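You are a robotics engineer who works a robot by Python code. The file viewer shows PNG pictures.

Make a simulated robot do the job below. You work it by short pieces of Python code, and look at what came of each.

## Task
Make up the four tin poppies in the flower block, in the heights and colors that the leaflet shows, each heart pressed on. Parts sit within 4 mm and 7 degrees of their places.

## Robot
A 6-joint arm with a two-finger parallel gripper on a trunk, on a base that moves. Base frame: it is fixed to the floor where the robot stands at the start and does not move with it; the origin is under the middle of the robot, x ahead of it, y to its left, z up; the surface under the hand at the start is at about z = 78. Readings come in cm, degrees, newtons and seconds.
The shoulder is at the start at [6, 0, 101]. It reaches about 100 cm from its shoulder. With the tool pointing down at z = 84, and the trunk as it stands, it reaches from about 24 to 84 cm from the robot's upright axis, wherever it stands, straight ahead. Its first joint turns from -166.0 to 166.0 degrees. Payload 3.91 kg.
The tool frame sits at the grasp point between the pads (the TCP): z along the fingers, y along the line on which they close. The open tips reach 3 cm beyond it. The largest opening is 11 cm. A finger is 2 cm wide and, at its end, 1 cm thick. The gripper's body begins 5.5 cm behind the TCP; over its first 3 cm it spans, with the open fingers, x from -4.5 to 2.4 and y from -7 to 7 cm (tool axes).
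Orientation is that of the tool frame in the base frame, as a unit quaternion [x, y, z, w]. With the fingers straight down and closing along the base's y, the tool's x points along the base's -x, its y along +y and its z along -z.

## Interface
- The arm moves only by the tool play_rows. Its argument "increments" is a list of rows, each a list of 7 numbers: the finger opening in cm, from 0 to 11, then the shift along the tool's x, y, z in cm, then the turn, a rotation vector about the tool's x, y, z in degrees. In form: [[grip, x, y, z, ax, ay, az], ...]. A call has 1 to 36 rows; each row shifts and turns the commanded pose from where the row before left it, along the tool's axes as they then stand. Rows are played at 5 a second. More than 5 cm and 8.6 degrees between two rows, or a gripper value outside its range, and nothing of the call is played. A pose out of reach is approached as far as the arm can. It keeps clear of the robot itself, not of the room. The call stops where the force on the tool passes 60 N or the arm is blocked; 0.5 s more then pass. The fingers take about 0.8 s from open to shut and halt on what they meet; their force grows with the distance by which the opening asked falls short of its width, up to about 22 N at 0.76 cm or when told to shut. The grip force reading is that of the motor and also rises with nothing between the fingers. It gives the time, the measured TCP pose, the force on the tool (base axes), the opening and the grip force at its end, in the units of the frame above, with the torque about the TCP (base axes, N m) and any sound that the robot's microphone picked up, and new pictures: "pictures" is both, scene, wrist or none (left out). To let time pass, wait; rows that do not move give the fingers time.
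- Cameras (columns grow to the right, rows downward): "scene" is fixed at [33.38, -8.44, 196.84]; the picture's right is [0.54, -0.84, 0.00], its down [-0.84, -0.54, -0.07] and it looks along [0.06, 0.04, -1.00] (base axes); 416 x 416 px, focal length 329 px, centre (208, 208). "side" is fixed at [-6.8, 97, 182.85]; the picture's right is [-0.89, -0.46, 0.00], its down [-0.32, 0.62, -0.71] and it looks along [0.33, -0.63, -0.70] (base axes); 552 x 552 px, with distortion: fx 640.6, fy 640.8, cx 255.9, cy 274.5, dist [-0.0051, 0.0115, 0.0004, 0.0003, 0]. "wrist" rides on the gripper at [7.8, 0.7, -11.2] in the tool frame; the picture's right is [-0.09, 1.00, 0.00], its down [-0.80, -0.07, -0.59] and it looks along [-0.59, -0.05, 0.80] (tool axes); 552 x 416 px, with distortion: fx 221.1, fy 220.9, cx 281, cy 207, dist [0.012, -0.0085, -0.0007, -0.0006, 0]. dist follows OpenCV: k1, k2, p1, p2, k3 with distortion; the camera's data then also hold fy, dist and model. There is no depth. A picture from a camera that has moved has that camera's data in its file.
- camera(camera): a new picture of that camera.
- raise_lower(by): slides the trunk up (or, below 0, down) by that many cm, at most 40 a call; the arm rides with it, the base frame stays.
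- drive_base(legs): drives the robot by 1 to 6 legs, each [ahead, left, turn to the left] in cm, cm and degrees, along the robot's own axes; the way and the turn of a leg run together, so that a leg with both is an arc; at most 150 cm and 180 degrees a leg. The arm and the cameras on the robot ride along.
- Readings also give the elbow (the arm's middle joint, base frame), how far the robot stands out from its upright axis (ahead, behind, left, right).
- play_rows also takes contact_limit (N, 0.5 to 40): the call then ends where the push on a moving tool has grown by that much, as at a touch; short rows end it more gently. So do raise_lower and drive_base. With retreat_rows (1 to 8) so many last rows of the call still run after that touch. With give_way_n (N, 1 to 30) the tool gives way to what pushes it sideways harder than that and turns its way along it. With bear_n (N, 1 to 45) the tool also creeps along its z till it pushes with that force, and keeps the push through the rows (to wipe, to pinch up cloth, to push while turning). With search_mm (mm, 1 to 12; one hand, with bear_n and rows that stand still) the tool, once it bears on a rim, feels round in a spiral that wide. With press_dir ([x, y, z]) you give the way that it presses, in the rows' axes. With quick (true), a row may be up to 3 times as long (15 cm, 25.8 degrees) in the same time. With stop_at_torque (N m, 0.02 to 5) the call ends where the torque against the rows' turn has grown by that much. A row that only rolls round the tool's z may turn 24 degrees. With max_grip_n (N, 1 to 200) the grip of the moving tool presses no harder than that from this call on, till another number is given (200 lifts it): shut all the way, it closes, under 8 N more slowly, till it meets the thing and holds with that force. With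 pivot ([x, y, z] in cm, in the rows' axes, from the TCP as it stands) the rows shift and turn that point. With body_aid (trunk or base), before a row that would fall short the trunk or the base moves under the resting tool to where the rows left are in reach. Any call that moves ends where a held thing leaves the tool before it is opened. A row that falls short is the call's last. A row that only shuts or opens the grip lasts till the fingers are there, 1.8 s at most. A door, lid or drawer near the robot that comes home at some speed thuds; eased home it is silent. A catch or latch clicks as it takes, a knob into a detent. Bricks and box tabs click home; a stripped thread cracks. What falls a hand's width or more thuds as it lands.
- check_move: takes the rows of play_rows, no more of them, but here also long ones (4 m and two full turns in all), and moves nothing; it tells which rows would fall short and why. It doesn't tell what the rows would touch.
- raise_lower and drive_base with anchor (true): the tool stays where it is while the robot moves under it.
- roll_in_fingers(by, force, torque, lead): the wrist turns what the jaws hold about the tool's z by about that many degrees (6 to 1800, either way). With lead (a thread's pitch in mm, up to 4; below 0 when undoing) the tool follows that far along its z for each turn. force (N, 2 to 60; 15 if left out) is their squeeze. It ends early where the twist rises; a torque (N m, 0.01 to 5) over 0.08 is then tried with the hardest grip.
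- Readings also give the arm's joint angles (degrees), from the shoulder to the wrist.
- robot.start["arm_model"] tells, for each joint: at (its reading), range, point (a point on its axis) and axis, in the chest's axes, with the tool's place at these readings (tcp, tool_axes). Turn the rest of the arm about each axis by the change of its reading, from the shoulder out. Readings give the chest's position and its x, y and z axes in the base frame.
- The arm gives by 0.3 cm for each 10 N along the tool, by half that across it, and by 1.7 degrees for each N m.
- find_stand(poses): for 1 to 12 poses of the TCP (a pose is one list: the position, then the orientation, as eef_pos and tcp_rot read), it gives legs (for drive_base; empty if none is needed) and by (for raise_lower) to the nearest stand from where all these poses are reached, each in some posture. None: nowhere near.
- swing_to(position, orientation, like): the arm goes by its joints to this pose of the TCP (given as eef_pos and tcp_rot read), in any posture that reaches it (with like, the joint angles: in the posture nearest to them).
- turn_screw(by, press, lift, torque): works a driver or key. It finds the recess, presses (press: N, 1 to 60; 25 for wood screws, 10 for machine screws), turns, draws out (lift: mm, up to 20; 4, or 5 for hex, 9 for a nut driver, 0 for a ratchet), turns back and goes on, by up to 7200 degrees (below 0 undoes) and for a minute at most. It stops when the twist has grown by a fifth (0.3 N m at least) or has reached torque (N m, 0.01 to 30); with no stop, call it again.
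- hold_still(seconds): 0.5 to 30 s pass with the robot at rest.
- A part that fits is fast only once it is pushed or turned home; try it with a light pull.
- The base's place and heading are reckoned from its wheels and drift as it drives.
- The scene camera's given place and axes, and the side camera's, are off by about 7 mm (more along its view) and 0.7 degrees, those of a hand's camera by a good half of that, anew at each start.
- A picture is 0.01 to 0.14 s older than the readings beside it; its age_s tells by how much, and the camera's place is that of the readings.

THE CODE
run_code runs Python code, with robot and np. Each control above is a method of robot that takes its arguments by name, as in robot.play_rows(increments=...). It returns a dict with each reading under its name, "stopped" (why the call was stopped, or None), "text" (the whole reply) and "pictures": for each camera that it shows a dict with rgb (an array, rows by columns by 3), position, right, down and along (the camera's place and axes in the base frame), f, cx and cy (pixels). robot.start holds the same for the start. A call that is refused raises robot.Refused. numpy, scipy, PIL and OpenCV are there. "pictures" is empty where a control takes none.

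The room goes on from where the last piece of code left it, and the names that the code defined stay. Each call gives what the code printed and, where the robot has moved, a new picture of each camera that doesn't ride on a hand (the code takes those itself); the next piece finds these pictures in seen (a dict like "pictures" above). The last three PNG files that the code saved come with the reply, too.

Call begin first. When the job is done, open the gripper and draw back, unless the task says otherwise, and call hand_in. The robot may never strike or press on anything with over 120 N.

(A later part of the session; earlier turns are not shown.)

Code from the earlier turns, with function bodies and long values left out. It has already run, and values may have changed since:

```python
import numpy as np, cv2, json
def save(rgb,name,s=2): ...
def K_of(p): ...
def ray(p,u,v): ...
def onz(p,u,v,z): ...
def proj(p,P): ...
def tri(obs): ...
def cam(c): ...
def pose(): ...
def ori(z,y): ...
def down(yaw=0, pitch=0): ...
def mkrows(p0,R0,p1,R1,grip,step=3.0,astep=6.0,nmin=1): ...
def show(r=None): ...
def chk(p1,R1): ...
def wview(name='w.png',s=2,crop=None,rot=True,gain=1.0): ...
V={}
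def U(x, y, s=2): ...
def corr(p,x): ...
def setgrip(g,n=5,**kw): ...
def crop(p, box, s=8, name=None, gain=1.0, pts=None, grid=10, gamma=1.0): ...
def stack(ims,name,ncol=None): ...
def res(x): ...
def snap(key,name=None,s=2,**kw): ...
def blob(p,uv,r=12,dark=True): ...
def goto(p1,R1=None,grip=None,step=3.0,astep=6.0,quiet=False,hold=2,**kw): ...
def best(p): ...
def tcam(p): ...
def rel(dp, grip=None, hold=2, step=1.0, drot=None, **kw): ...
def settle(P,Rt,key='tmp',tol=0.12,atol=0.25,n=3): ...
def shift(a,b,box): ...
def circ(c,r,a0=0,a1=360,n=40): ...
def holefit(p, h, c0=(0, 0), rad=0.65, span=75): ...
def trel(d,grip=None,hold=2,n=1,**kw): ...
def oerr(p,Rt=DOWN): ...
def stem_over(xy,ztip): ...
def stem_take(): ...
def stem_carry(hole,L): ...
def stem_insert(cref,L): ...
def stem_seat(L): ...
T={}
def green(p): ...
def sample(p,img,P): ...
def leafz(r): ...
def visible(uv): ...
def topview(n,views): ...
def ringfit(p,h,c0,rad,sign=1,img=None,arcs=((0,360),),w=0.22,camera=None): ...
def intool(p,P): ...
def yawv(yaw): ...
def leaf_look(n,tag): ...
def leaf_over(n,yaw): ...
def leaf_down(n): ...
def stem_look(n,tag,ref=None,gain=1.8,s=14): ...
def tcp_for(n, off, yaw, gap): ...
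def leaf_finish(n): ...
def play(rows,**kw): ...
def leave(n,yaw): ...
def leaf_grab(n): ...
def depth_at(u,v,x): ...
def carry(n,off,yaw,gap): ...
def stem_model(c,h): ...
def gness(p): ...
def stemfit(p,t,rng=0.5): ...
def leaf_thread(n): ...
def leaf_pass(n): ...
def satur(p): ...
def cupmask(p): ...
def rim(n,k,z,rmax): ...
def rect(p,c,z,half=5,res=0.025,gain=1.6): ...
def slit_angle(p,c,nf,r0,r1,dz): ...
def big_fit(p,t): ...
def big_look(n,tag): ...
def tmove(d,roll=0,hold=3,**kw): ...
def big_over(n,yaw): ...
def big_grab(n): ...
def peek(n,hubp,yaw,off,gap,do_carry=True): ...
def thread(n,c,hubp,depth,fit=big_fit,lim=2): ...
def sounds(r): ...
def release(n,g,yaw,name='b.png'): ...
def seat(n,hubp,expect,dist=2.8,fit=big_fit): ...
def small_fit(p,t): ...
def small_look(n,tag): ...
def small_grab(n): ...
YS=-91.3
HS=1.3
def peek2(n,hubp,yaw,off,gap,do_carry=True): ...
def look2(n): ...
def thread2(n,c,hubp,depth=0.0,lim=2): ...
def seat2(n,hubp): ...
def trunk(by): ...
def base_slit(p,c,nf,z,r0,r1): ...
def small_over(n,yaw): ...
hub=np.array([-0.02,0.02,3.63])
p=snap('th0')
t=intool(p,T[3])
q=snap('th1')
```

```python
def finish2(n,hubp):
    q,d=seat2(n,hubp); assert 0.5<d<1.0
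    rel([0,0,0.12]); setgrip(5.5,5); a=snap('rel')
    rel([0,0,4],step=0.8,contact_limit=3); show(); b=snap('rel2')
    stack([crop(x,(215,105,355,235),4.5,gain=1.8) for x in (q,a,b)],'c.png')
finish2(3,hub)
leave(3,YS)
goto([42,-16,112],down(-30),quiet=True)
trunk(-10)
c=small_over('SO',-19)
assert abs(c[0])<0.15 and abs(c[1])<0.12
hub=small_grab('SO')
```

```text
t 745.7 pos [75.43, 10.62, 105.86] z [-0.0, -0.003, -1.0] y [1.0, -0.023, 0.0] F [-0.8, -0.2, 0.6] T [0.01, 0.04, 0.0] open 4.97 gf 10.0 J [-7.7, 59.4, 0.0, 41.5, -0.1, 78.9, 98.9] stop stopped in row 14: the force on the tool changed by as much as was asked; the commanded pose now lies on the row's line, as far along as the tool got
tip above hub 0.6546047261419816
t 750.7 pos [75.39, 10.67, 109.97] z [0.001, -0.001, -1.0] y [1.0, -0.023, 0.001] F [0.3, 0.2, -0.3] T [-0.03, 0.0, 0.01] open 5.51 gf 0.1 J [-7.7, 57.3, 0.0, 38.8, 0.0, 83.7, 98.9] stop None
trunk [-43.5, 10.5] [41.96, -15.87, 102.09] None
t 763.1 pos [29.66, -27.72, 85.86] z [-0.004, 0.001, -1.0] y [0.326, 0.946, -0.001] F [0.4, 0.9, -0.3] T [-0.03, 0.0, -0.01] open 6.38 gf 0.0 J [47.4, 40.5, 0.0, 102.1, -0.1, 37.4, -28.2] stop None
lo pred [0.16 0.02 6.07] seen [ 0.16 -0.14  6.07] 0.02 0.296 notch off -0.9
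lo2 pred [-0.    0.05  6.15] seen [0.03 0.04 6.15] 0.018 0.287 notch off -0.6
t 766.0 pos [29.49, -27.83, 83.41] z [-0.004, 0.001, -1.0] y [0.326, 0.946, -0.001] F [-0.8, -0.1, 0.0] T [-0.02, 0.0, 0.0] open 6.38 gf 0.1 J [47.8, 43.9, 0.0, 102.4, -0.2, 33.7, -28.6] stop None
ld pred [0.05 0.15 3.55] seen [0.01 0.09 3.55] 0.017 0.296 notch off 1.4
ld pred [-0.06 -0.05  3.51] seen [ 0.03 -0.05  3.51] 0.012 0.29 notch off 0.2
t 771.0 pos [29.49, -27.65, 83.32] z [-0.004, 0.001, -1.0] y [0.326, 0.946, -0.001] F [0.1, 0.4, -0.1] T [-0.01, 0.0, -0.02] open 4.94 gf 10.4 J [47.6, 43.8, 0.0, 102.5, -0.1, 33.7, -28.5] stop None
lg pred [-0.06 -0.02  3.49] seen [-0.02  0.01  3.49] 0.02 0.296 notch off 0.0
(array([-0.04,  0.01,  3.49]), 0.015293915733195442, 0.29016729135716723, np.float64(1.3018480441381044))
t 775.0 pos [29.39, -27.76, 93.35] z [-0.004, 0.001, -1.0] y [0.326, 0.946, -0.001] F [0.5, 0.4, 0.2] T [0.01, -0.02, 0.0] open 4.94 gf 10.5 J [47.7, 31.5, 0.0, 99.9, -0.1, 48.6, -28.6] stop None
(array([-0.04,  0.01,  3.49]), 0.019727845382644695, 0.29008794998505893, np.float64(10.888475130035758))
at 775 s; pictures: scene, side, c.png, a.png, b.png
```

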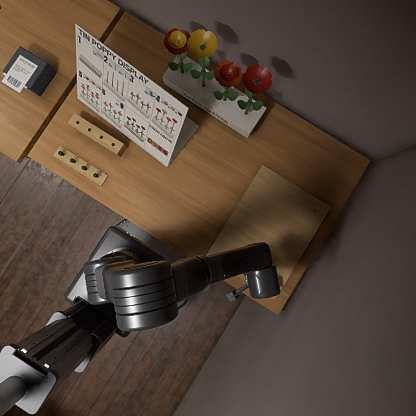

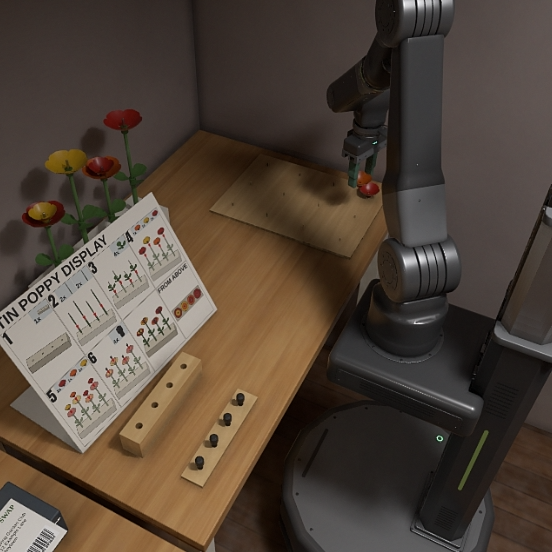

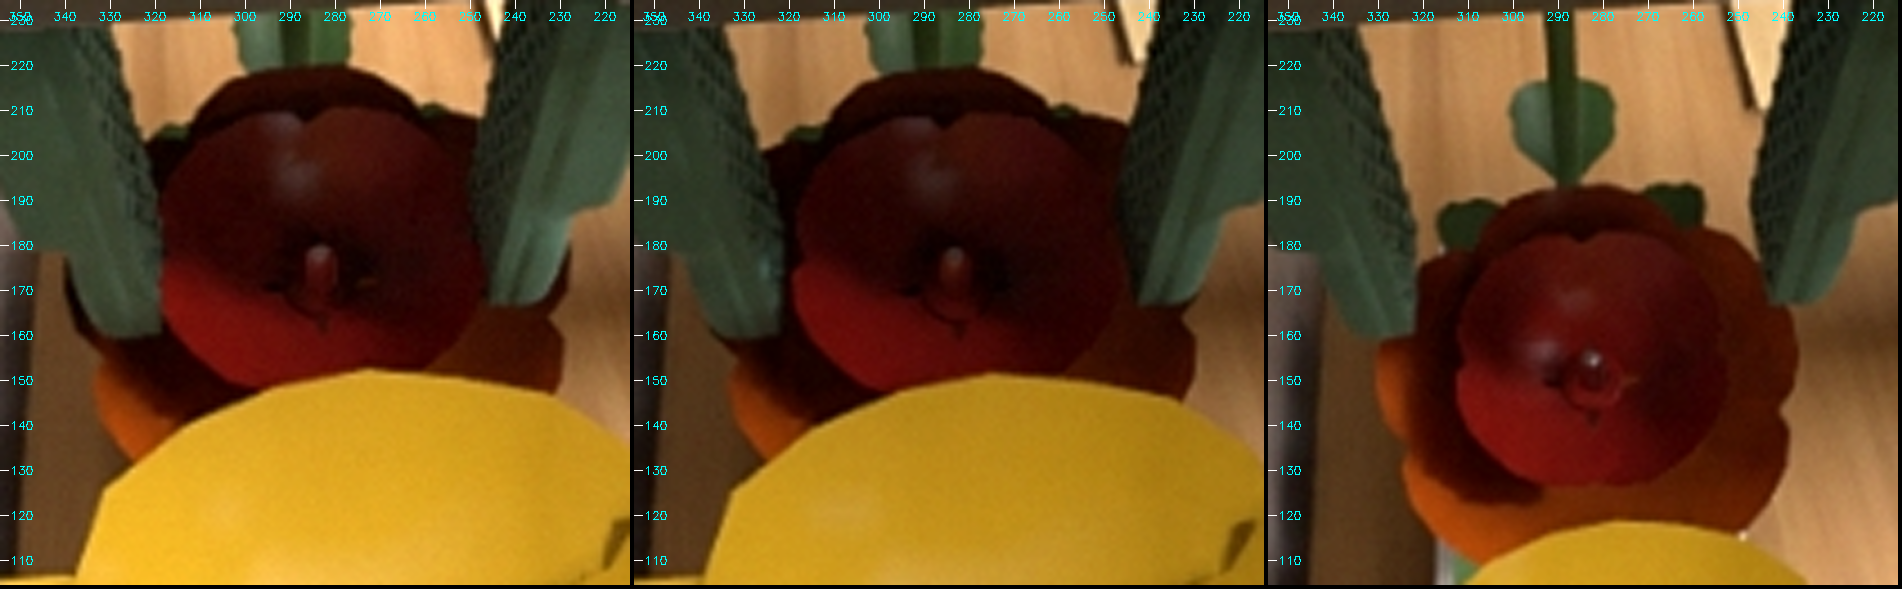

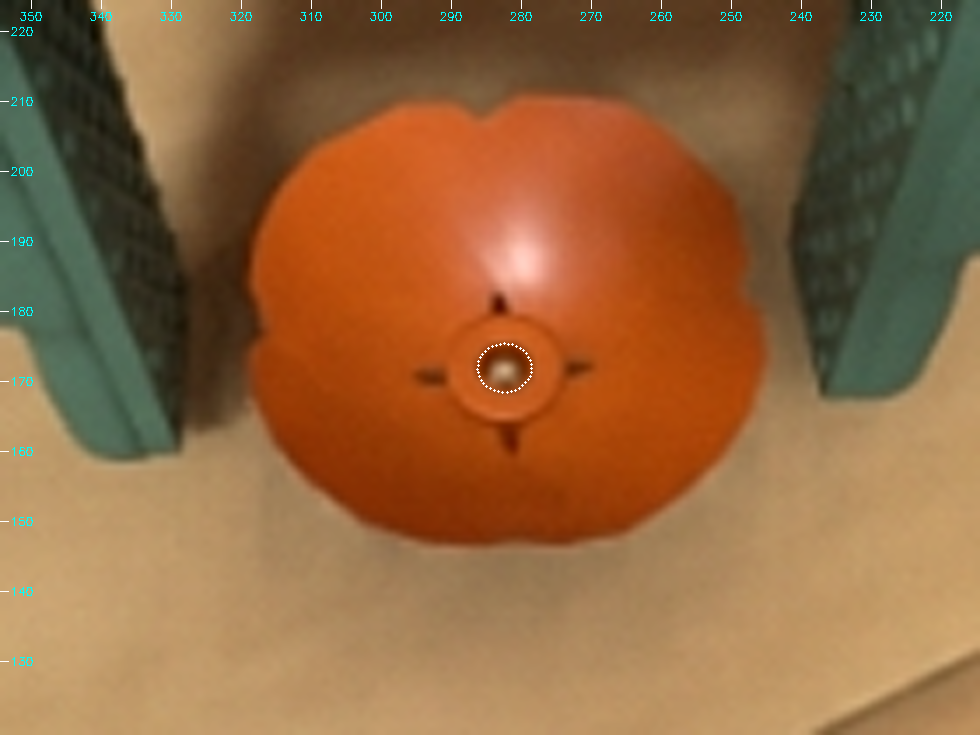

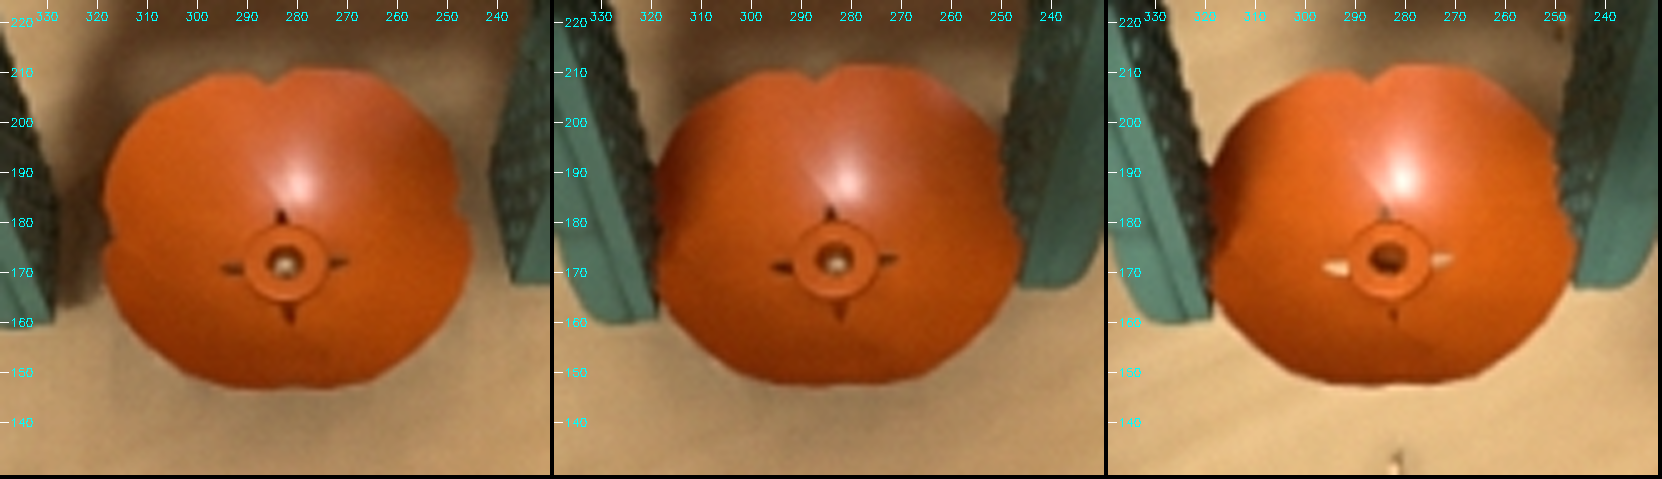

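```python
hub=np.array([-0.035,0.01,3.52])
trunk(10)
goto([42,-16,106],down(-30),quiet=True)
carry(2,hub,YS,HS+1.8)
c=peek2(2,hub,YS,2.0,HS+0.9,do_carry=False)
```

```text
trunk [-53.5, 0.5] [29.34, -27.66, 103.38] None
t 788.1 pos [75.42, 19.75, 116.56] z [0.003, -0.003, -1.0] y [1.0, -0.025, 0.003] F [-0.1, -0.2, -0.4] T [-0.02, 0.01, 0.0] open 4.94 gf 10.8 J [-15.0, 57.6, 0.0, 28.0, -0.1, 94.2, 106.6] stop None
above: pred [-0.06  0.12  6.62] [-0.13 -0.16 -0.21]
t 789.7 pos [75.56, 17.72, 115.49] z [0.004, -0.001, -1.0] y [1.0, -0.025, 0.004] F [-0.1, 0.0, -0.8] T [-0.01, -0.02, 0.0] open 4.94 gf 10.2 J [-13.4, 57.2, 0.0, 30.2, -0.1, 92.3, 105.0] stop None
pred [1.98 0.02 5.62] big hub (array([ 1.88, -0.04,  7.57]), 0.05354645539190921, 0.7528476271923394)
at 790 s; pictures: scene, side, a.png
```

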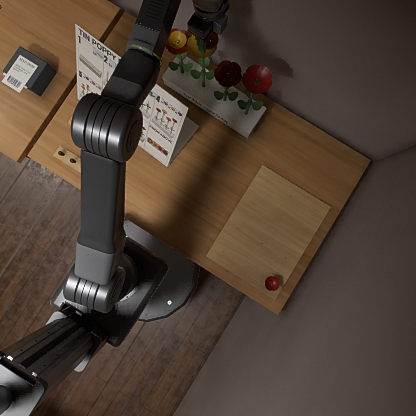

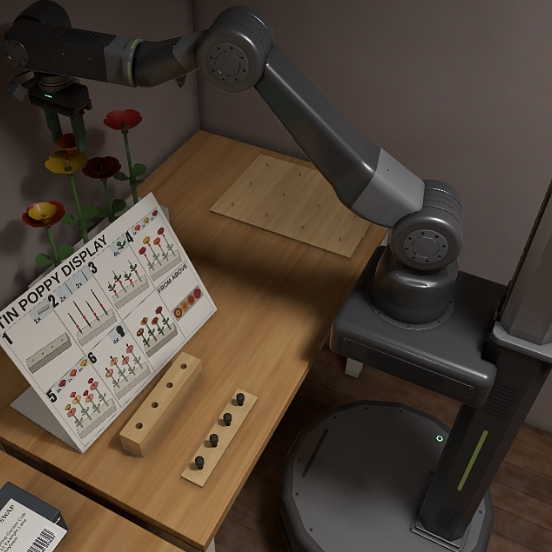

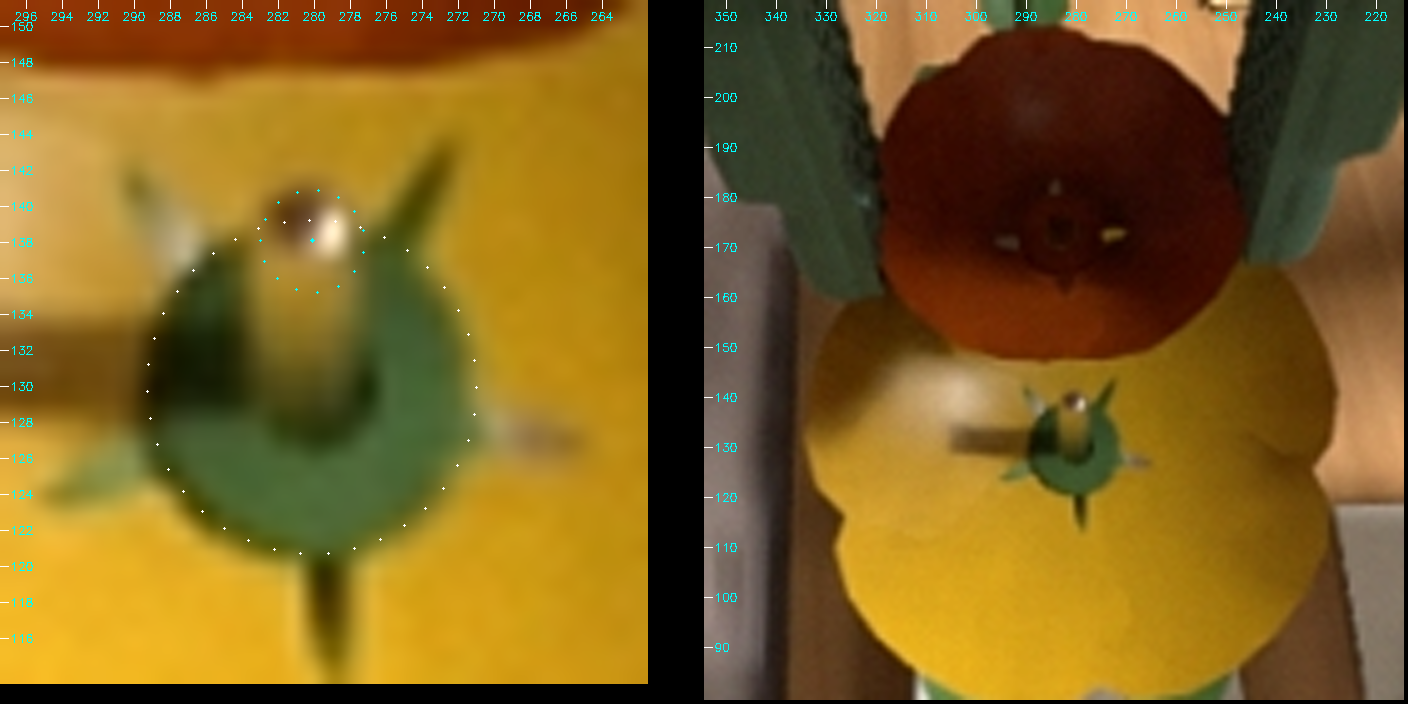

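```python
r=thread2(2,np.array([1.91,-0.01,5.65]),hub)
```

```text
pred over [ 0.   -0.09  5.57] hub [-0.04  0.01  3.52]
t 795.2 pos [75.6, 19.83, 113.41] z [0.004, -0.001, -1.0] y [1.0, -0.025, 0.004] F [0.3, 0.3, 0.0] T [-0.06, 0.01, -0.02] open 4.94 gf 10.8 J [-15.0, 58.4, 0.0, 31.2, -0.1, 90.1, 106.6] stop None
pred [-0.03 -0.11  3.5 ]
at 795 s; pictures: scene, side, a.png
```

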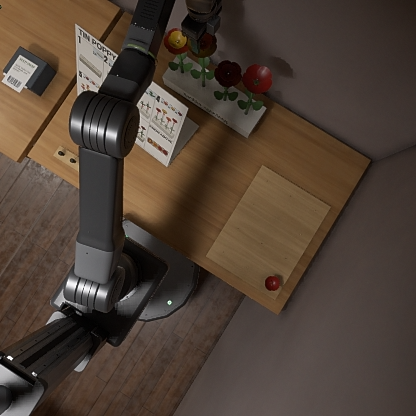

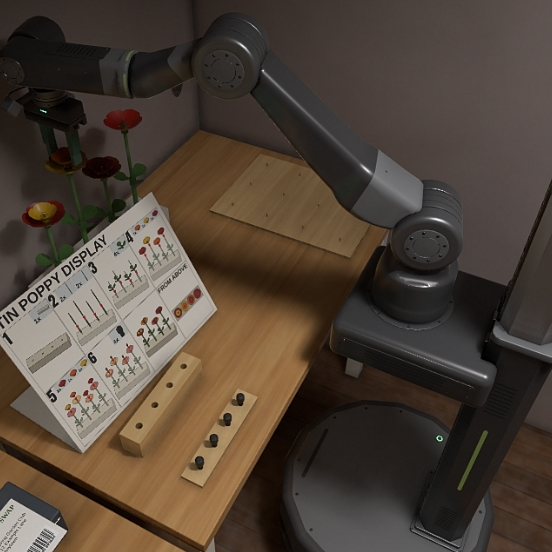

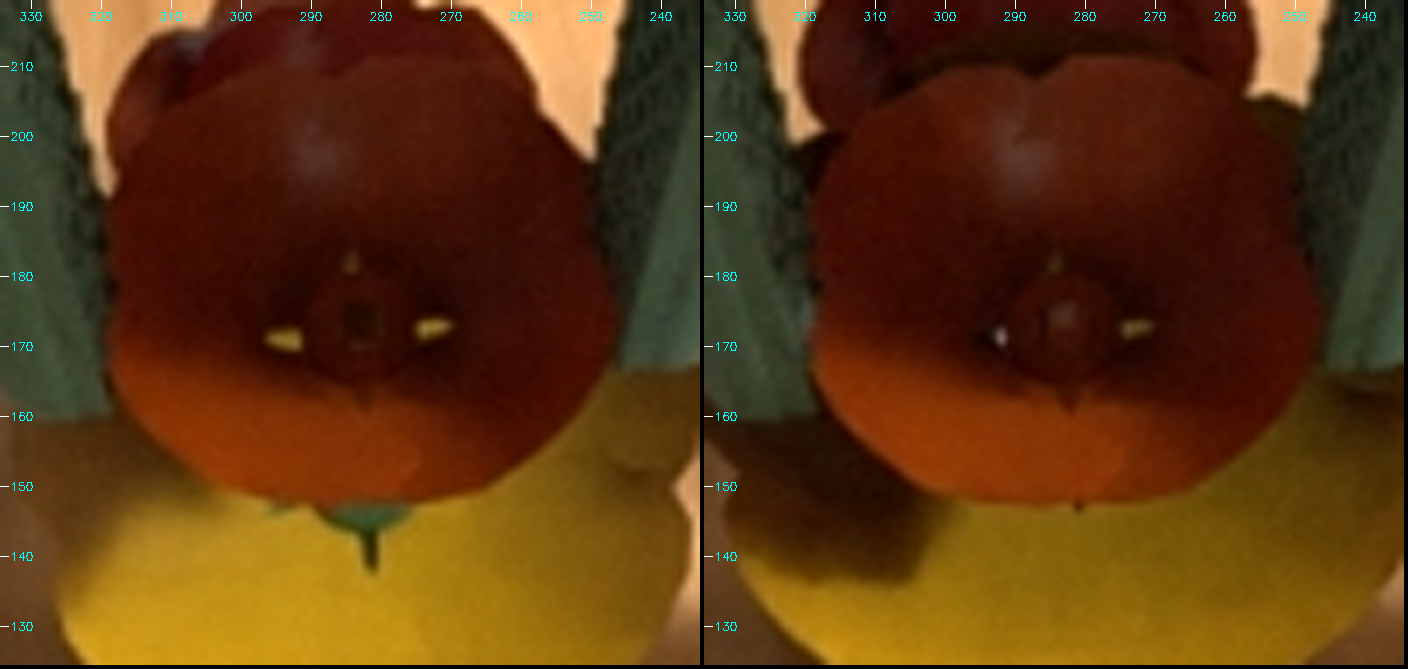

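```python
finish2(2,hub)
leave(2,YS)
goto([40,-22,112],down(-60),quiet=True)
trunk(-10)
goto([30,-34,96],down(-60),quiet=True)
c=small_over('SR2',-60)
assert abs(c[0])<0.15 and abs(c[1])<0.12
hub=small_grab('SR2')
```

```text
t 798.4 pos [75.64, 19.74, 112.67] z [0.004, -0.001, -1.0] y [1.0, -0.025, 0.004] F [0.0, -0.4, 1.1] T [-0.04, -0.03, 0.01] open 4.94 gf 10.5 J [-15.0, 58.5, 0.0, 32.2, -0.1, 89.1, 106.6] stop stopped in row 14: the force on the tool changed by as much as was asked; the commanded pose now lies on the row's line, as far along as the tool got
tip above hub 0.7428316371408159
t 803.4 pos [75.61, 19.66, 116.78] z [-0.001, 0.001, -1.0] y [1.0, -0.028, -0.001] F [0.8, 0.1, -0.6] T [0.01, 0.01, -0.04] open 5.55 gf 0.1 J [-15.0, 57.9, 0.0, 26.8, 0.1, 95.3, 106.5] stop None
trunk [-43.5, 10.5] [39.75, -21.86, 101.74] None
t 817.1 pos [29.77, -37.48, 85.97] z [0.006, 0.003, -1.0] y [0.866, 0.5, 0.007] F [0.9, 0.7, 0.5] T [0.03, 0.01, 0.01] open 6.44 gf 0.0 J [55.3, 47.1, 0.0, 86.8, 0.6, 46.1, 4.3] stop None
lo pred [-0.04 -0.23  6.06] seen [-0.12 -0.25  6.06] 0.03 0.299 notch off -0.4
lo2 pred [ 0.12 -0.    6.15] seen [-0.02 -0.01  6.15] 0.03 0.311 notch off 0.3
t 820.0 pos [29.46, -37.76, 83.47] z [0.005, 0.004, -1.0] y [0.866, 0.5, 0.006] F [0.5, -0.8, 0.1] T [-0.03, -0.02, 0.02] open 6.44 gf 0.1 J [55.6, 50.0, 0.0, 86.9, 0.6, 43.1, 3.9] stop None
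ld pred [0.07 0.06 3.61] seen [-0.11  0.04  3.61] 0.029 0.313 notch off 1.2
ld pred [0.27 0.03 3.52] seen [0.11 0.01 3.52] 0.033 0.307 notch off -0.0
t 825.0 pos [29.61, -37.83, 83.34] z [0.006, 0.006, -1.0] y [0.866, 0.5, 0.008] F [0.1, -1.3, -0.4] T [-0.01, 0.02, 0.01] open 4.94 gf 10.1 J [55.5, 50.1, 0.0, 86.6, 0.6, 43.3, 4.0] stop None
lg pred [0.23 0.02 3.5 ] seen [0.06 0.   3.5 ] 0.03 0.314 notch off 0.5
(array([-0.01, -0.  ,  3.5 ]), 0.029230548684939163, 0.2671030203238506, np.float64(-7.758665451515903))
t 828.7 pos [29.58, -37.77, 93.14] z [0.006, 0.006, -1.0] y [0.866, 0.5, 0.008] F [0.1, -0.3, 0.0] T [0.01, -0.01, 0.0] open 4.94 gf 10.4 J [55.5, 40.1, 0.0, 84.2, 0.5, 55.7, 4.1] stop None
(array([-0.02, -0.01,  3.5 ]), 0.027269307419268408, 0.2748600135139173, np.float64(38.41409303279285))
at 829 s; pictures: scene, side, c.png, a.png, b.png
```

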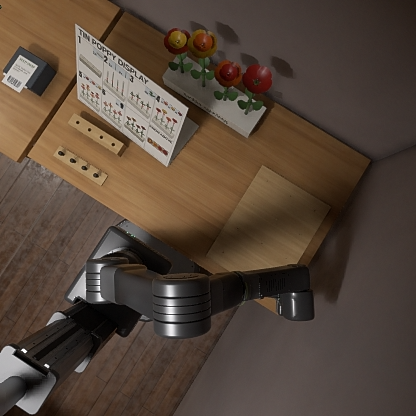

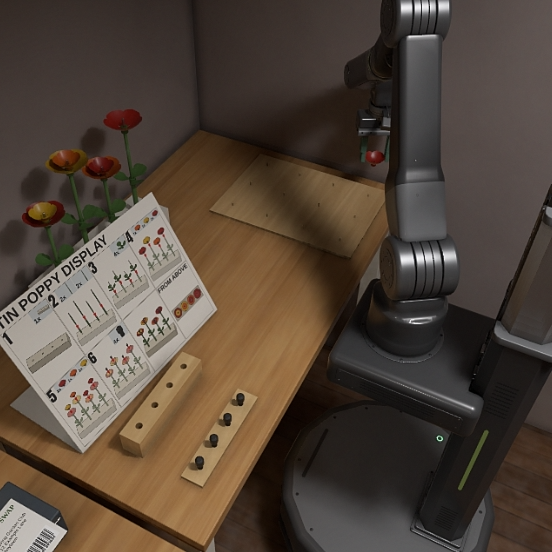

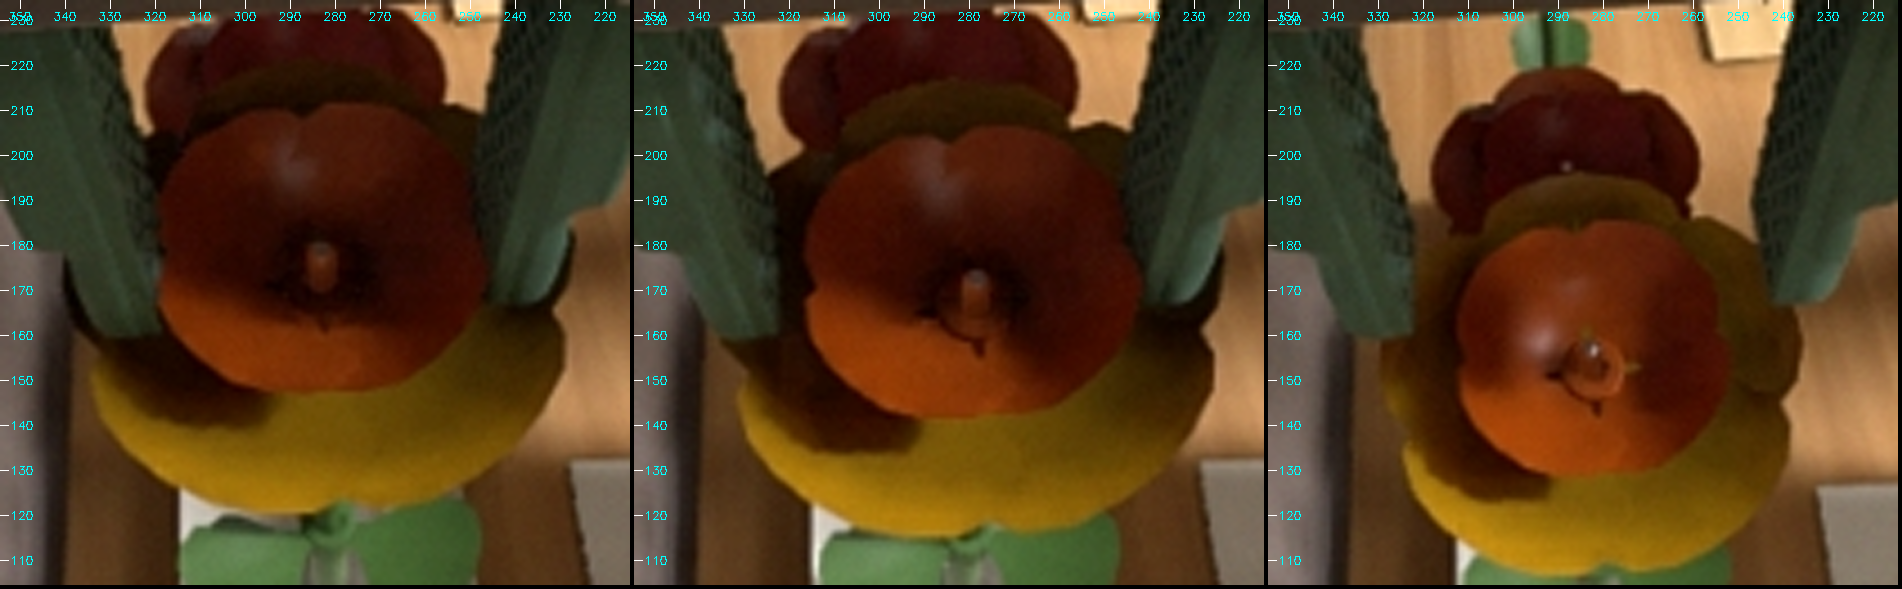

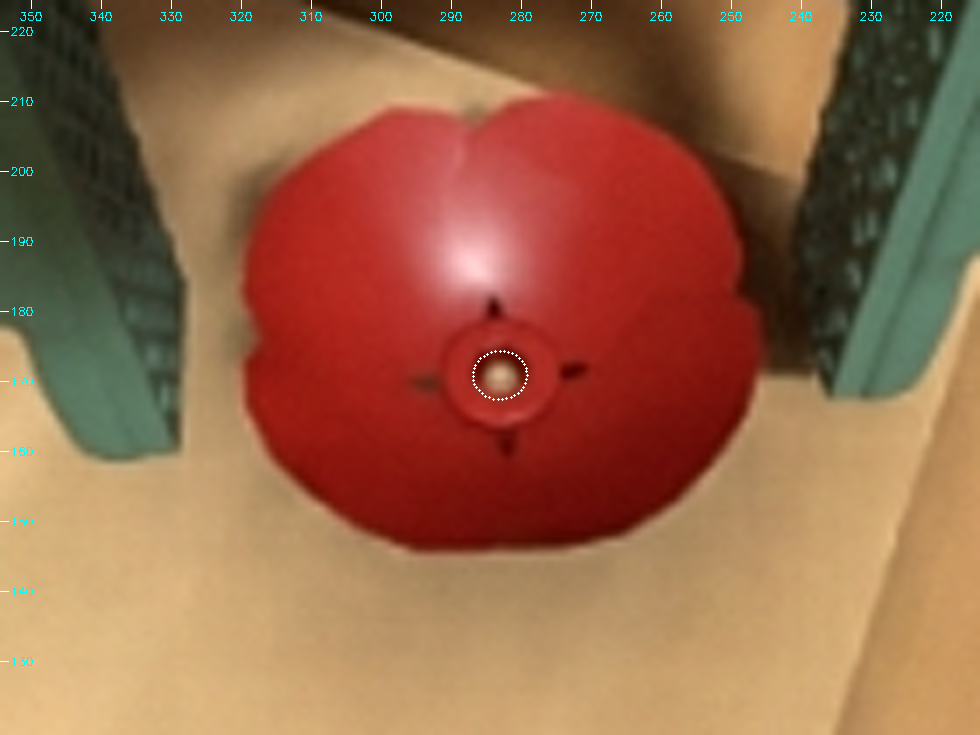

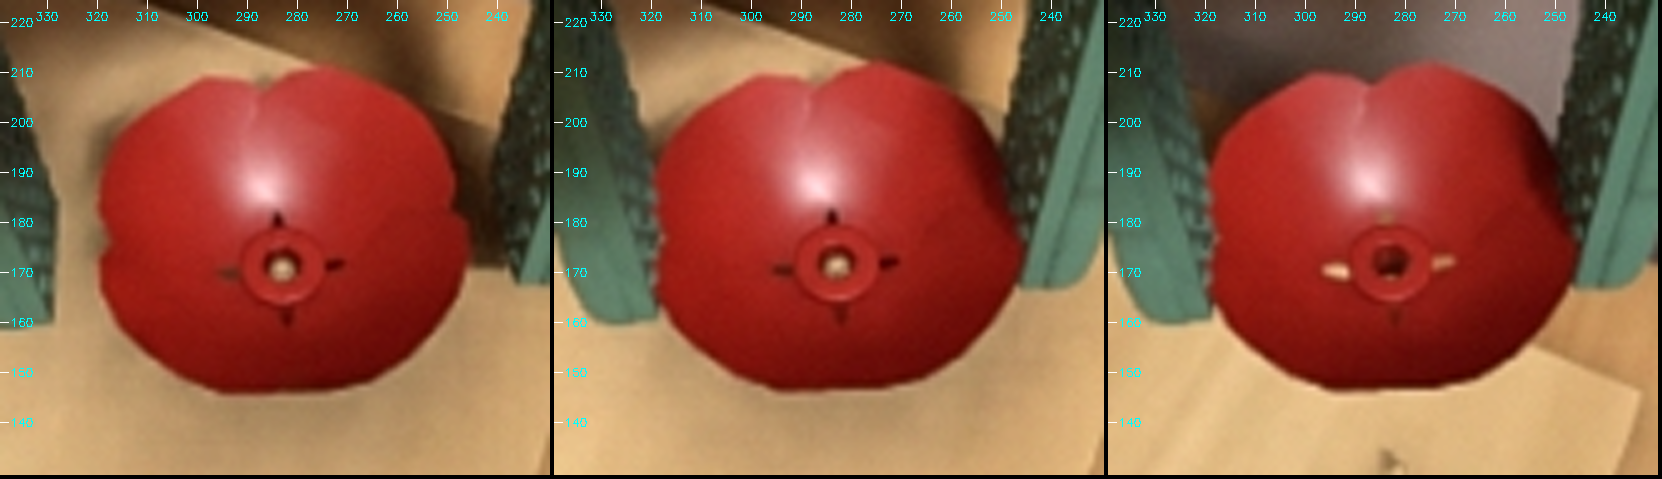

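```python
hub=np.array([0.04,0.0,3.52])
goto([34,-28,96],None,quiet=True)
trunk(10)
goto([42,-16,106],down(-60),quiet=True)
carry(4,hub,YS,HS+1.8)
c=peek2(4,hub,YS,2.0,HS+0.9,do_carry=False)
```

```text
trunk [-53.5, 0.5] [33.91, -27.92, 106.11] None
t 842.1 pos [75.03, 1.68, 116.51] z [-0.001, -0.007, -1.0] y [1.0, -0.023, -0.001] F [0.6, 0.4, -0.8] T [-0.01, -0.03, 0.01] open 4.94 gf 10.3 J [-0.5, 55.5, 0.0, 31.9, -0.5, 92.5, 91.8] stop None
above: pred [ 0.16 -0.02  6.63] [-0.47  0.04 -0.03]
t 843.6 pos [74.96, -0.19, 115.7] z [-0.001, -0.007, -1.0] y [1.0, -0.023, -0.001] F [0.1, 0.7, -1.1] T [0.0, 0.0, -0.01] open 4.94 gf 10.8 J [1.1, 55.8, 0.0, 32.6, -0.6, 91.4, 90.3] stop None
pred [ 1.95 -0.03  5.82] big hub (array([1.79, 0.07, 7.77]), 0.05040430354155487, 0.7869106466402811)
at 844 s; pictures: scene, side, a.png
```

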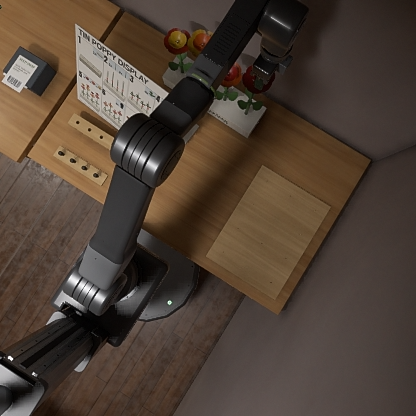

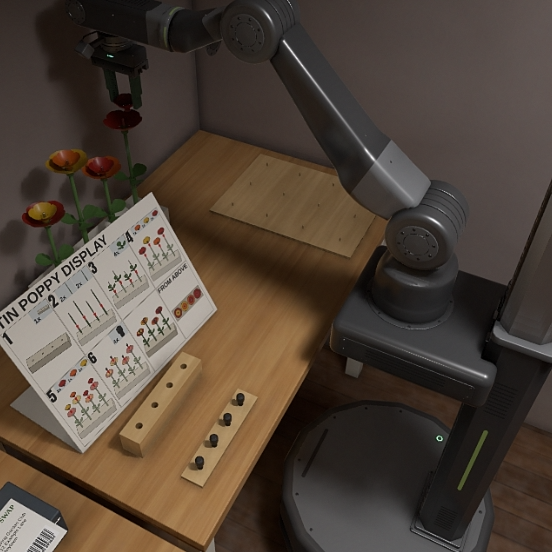

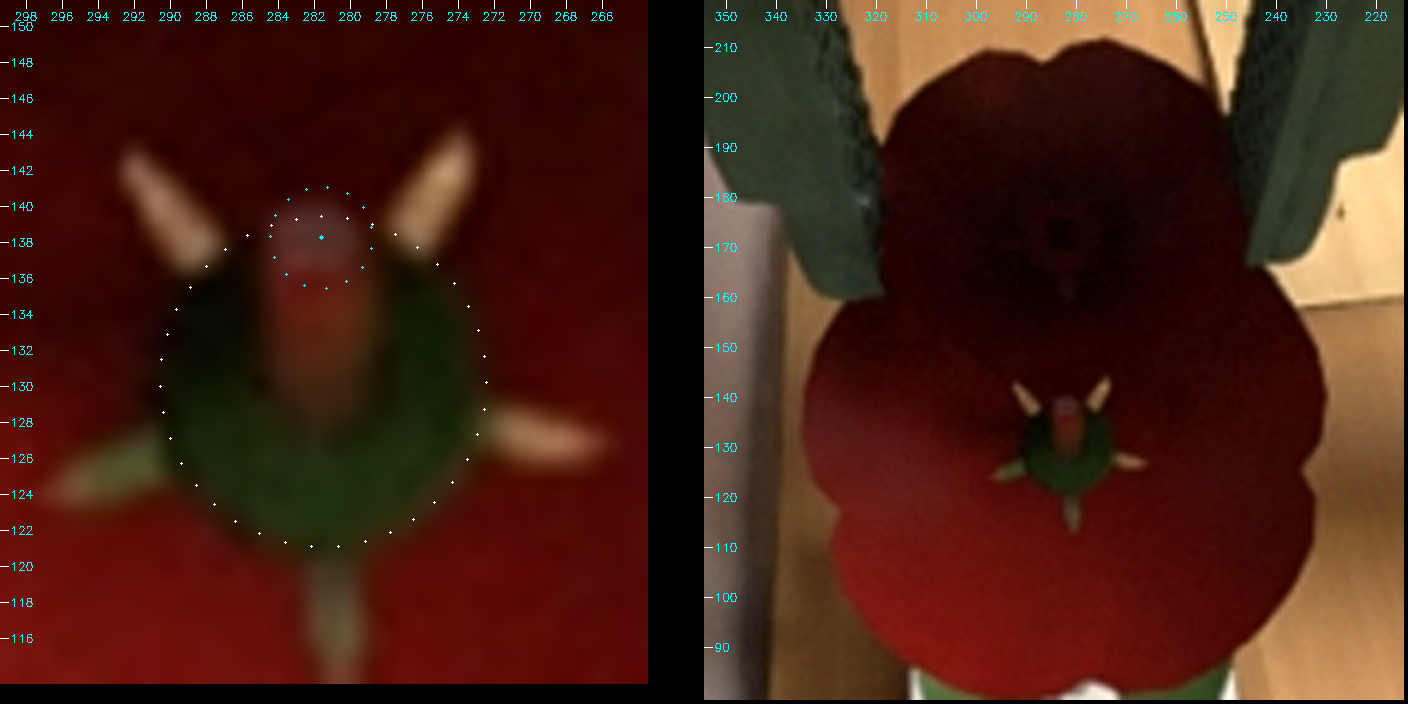

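```python
r=thread2(4,np.array([1.84,0.09,5.82]),hub)
```

```text
pred over [ 0.23 -0.08  5.88] hub [0.04 0.   3.52]
t 849.5 pos [75.07, 1.55, 113.31] z [-0.001, -0.007, -1.0] y [1.0, -0.023, -0.001] F [-0.7, 0.3, 0.4] T [0.0, 0.01, -0.02] open 4.94 gf 10.8 J [-0.4, 56.3, 0.0, 35.5, -0.6, 88.0, 91.8] stop None
pred [ 0.23 -0.03  3.41]
at 850 s; pictures: scene, side, a.png
```

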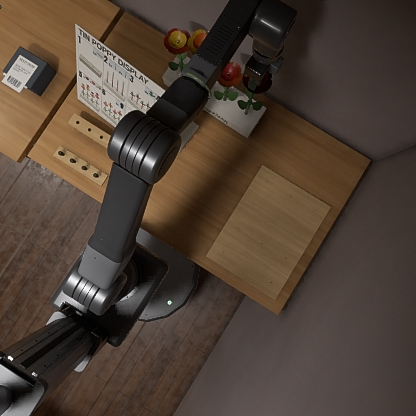

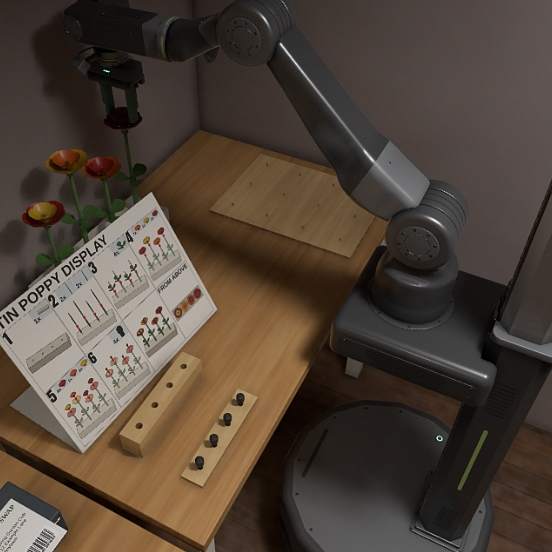

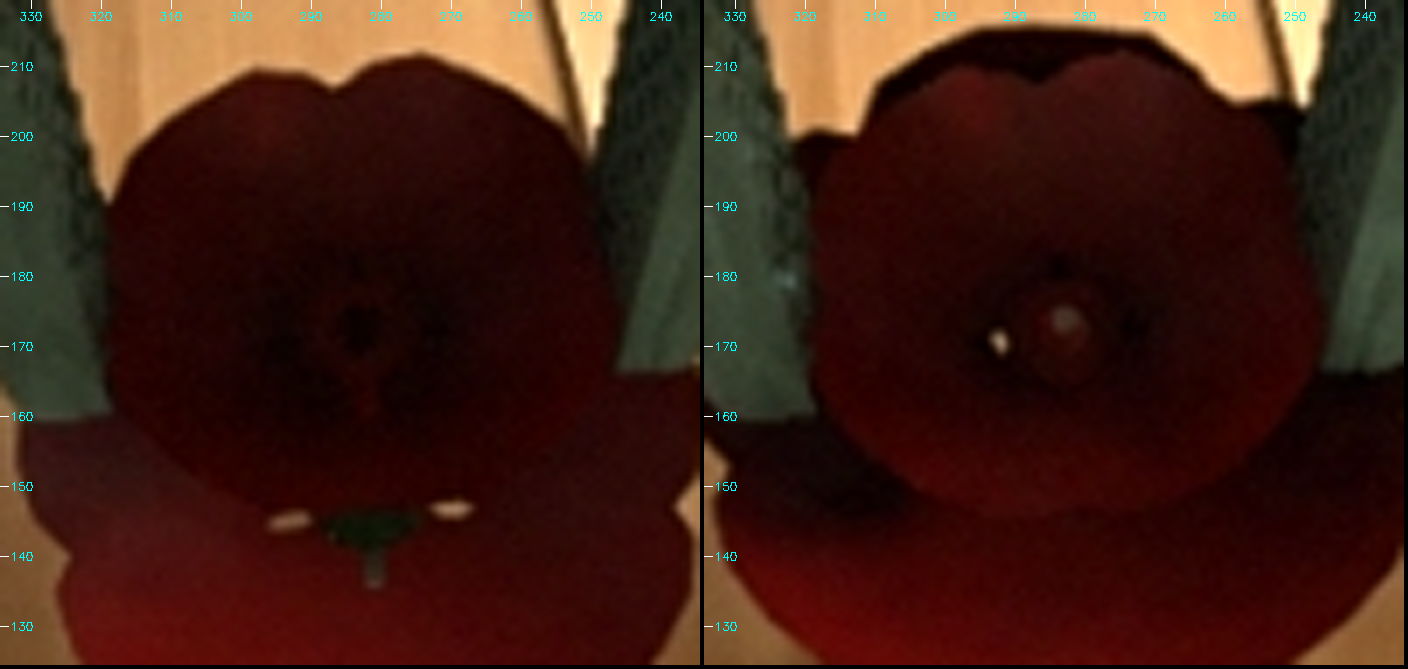

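```python
q,d=seat2(4,hub); assert 0.5<d<1.0
rel([0,0,0.25]); setgrip(5.5,5); a=snap('rel')
rel([0,0,4],step=0.8,contact_limit=3); show(); b=snap('rel2')
stack([crop(x,(215,105,355,235),4.5,gain=2.2) for x in (q,a,b)],'c.png')
leave(4,YS)
goto([40,10,114],down(0),quiet=True)
goto([34,35,108],down(0),quiet=True)
trunk(-10)
goto([30,40,90],down(0),grip=3.5); snap('h1','w1.png')
goto([28.2,38,88],down(80)); snap('h2','w2.png')
```

```text
t 852.4 pos [75.17, 1.58, 112.69] z [-0.002, -0.01, -1.0] y [1.0, -0.023, -0.001] F [-0.3, -0.1, 0.7] T [-0.01, 0.01, 0.01] open 4.94 gf 9.8 J [-0.4, 56.6, 0.0, 36.0, -0.6, 87.3, 91.8] stop stopped in row 12: the force on the tool changed by as much as was asked; the commanded pose now lies on the row's line, as far along as the tool got
tip above hub 0.6600180678332905
t 857.0 pos [75.28, 1.58, 116.9] z [-0.001, -0.007, -1.0] y [1.0, -0.023, -0.001] F [-0.8, 0.4, -1.0] T [0.01, 0.0, 0.0] open 5.46 gf 0.0 J [-0.4, 55.6, 0.0, 31.2, -0.6, 93.2, 91.7] stop None
trunk [-43.5, 10.5] [33.8, 34.95, 98.04] None
t 871.0 pos [29.94, 39.79, 90.01] z [0.0, -0.008, -1.0] y [-0.004, 1.0, -0.008] F [-0.5, -0.3, -0.3] T [0.02, 0.01, -0.01] open 3.46 gf 0.1 J [-62.5, 33.2, 0.0, 105.3, -0.2, 41.9, 62.5] stop None
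t 874.3 pos [28.25, 38.12, 87.93] z [-0.007, 0.005, -1.0] y [-0.985, 0.17, 0.007] F [0.7, -0.9, 0.8] T [0.0, -0.01, 0.0] open 3.46 gf 0.0 J [-63.4, 33.7, 0.0, 110.0, 0.7, 36.2, -17.4] stop None
at 874 s; pictures: scene, side, c.png, w1.png, w2.png
```

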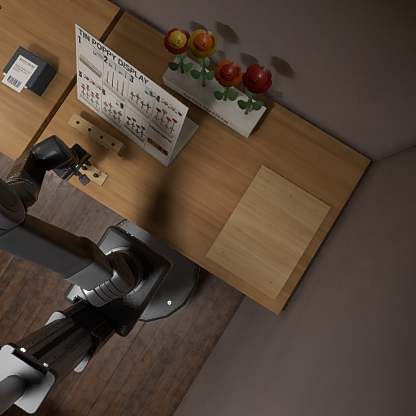

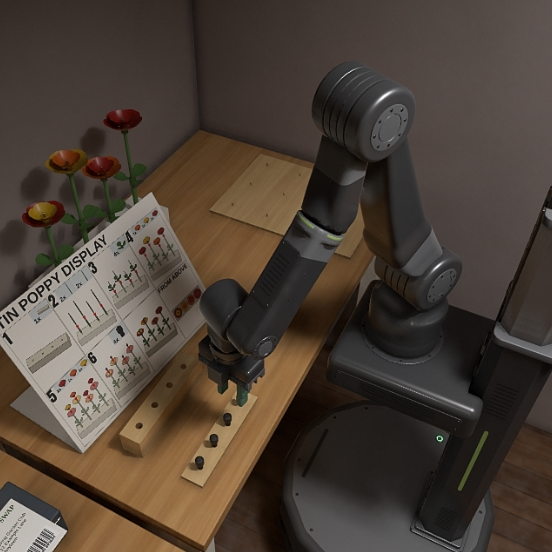

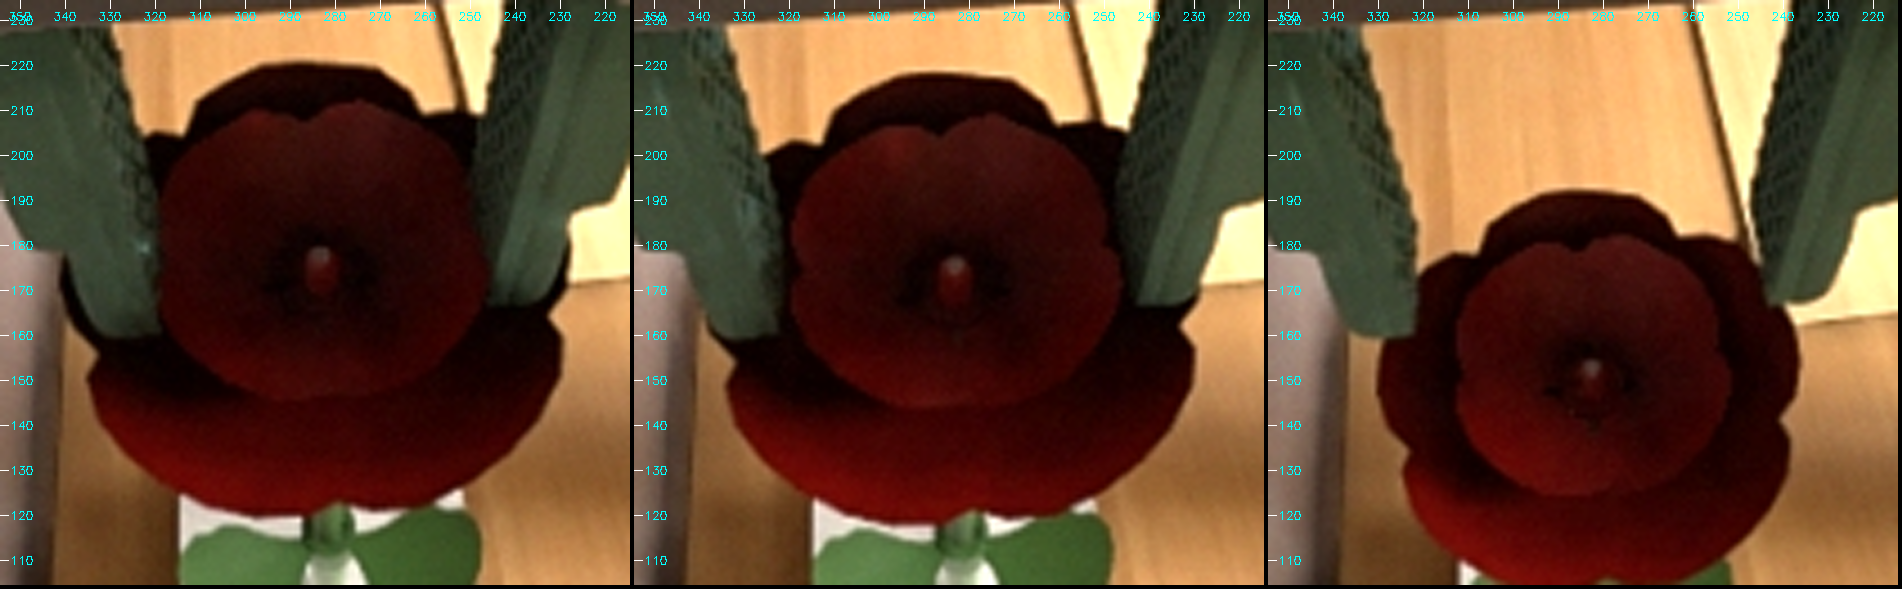

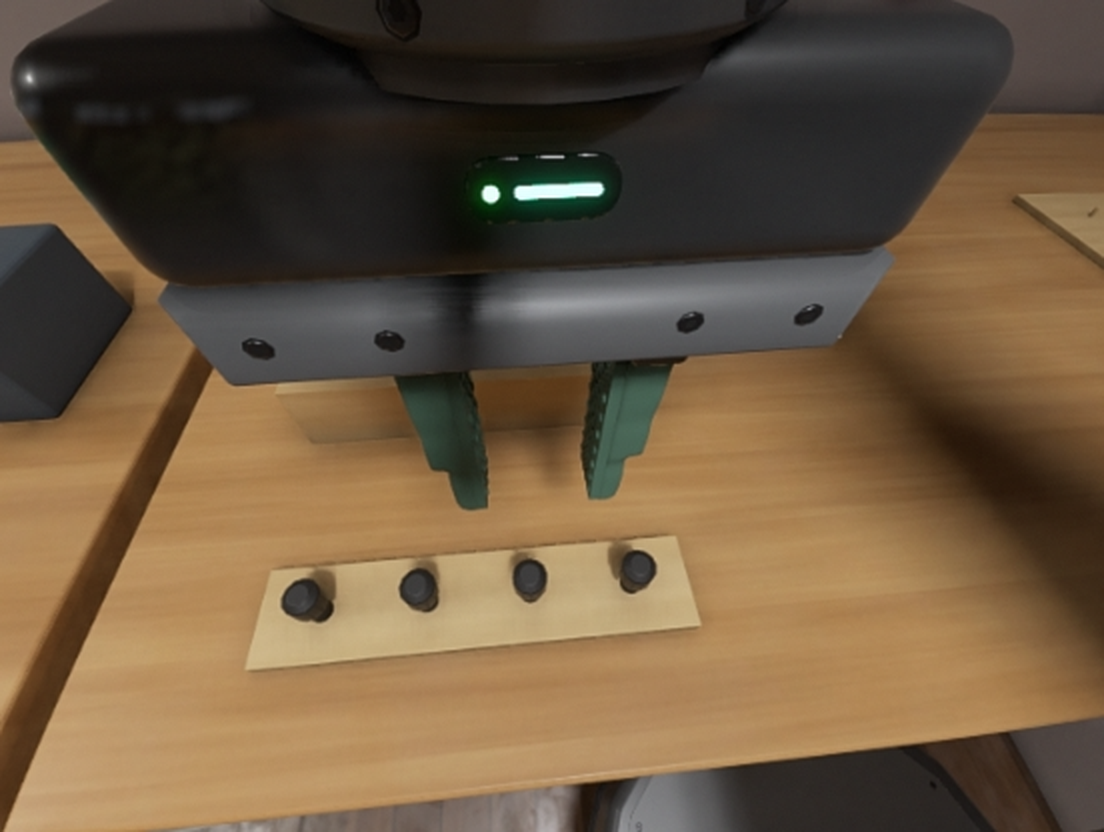

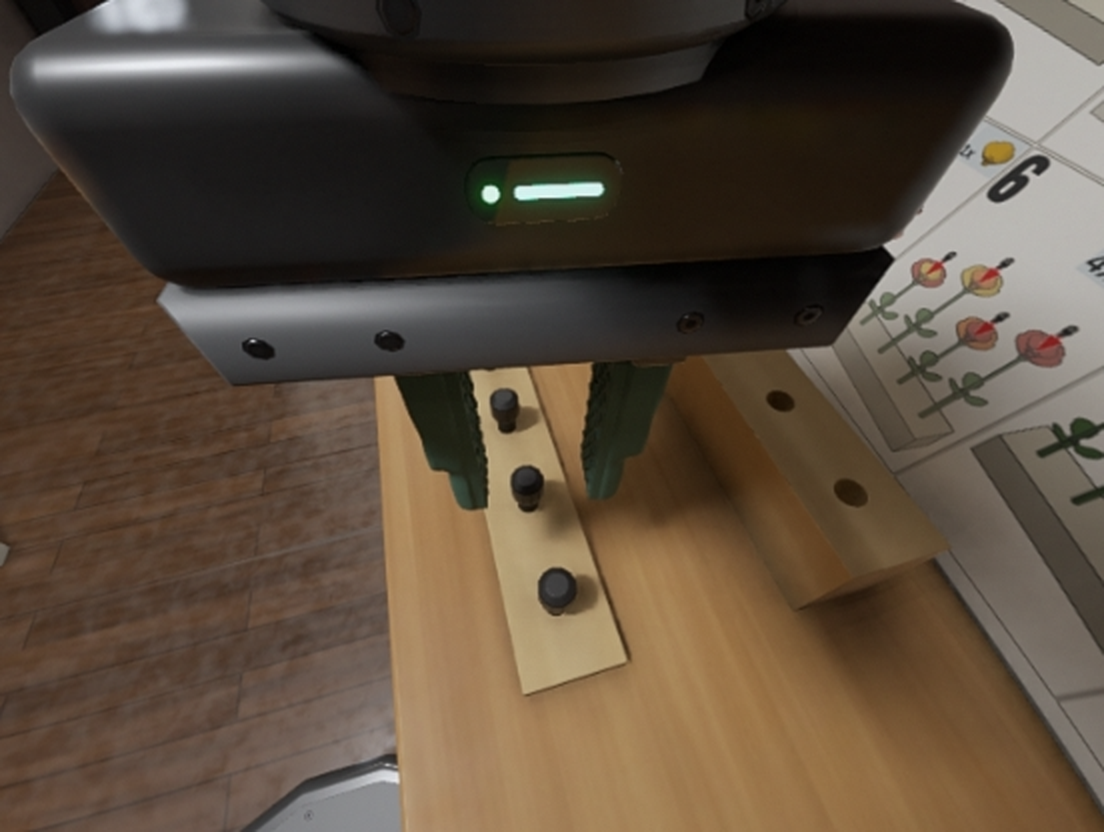

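```python
kp={4:{'h1':(638,566),'h2':(557,586)},3:{'h1':(530,574),'h2':(527,479)},2:{'h1':(416,585),'h2':(503,399)},1:{'h1':(299,596)}}
K={}
for n in (4,3,2):
    K[n],e=tri([(V[k],*U(*xy)) for k,xy in kp[n].items()]); print(n,K[n],e)
print(onz(V['h1'],*U(299,596),K[2][2]))
print('board',tri([(V['h1'],*U(700,627)),(V['h2'],*U(526,692))]),tri([(V['h1'],*U(677,536)),(V['h2'],*U(627,660))]))
ims=[]
for k,n,xy in [('h2',2,(504,410)),('h2',3,(527,488)),('h1',1,(306,600)),('h1',4,(637,570))]:
    u,v=U(*xy); ims.append(crop(V[k],(u-18,v-18,u+18,v+18),12,gain=2.5,gamma=0.7,grid=5))
stack(ims,'a.png')
```

```text
4 [28.25 35.25 81.06] [0.09, 0.09]
3 [28.26 40.21 81.17] [0.11, 0.11]
2 [28.22 45.31 81.06] [0.13, 0.13]
[28.32 50.44 81.06]
board (array([26.05, 32.26, 78.37]), [0.01, 0.01]) (array([30.38, 32.26, 78.77]), [0.04, 0.04])
at 874 s; pictures: a.png
```

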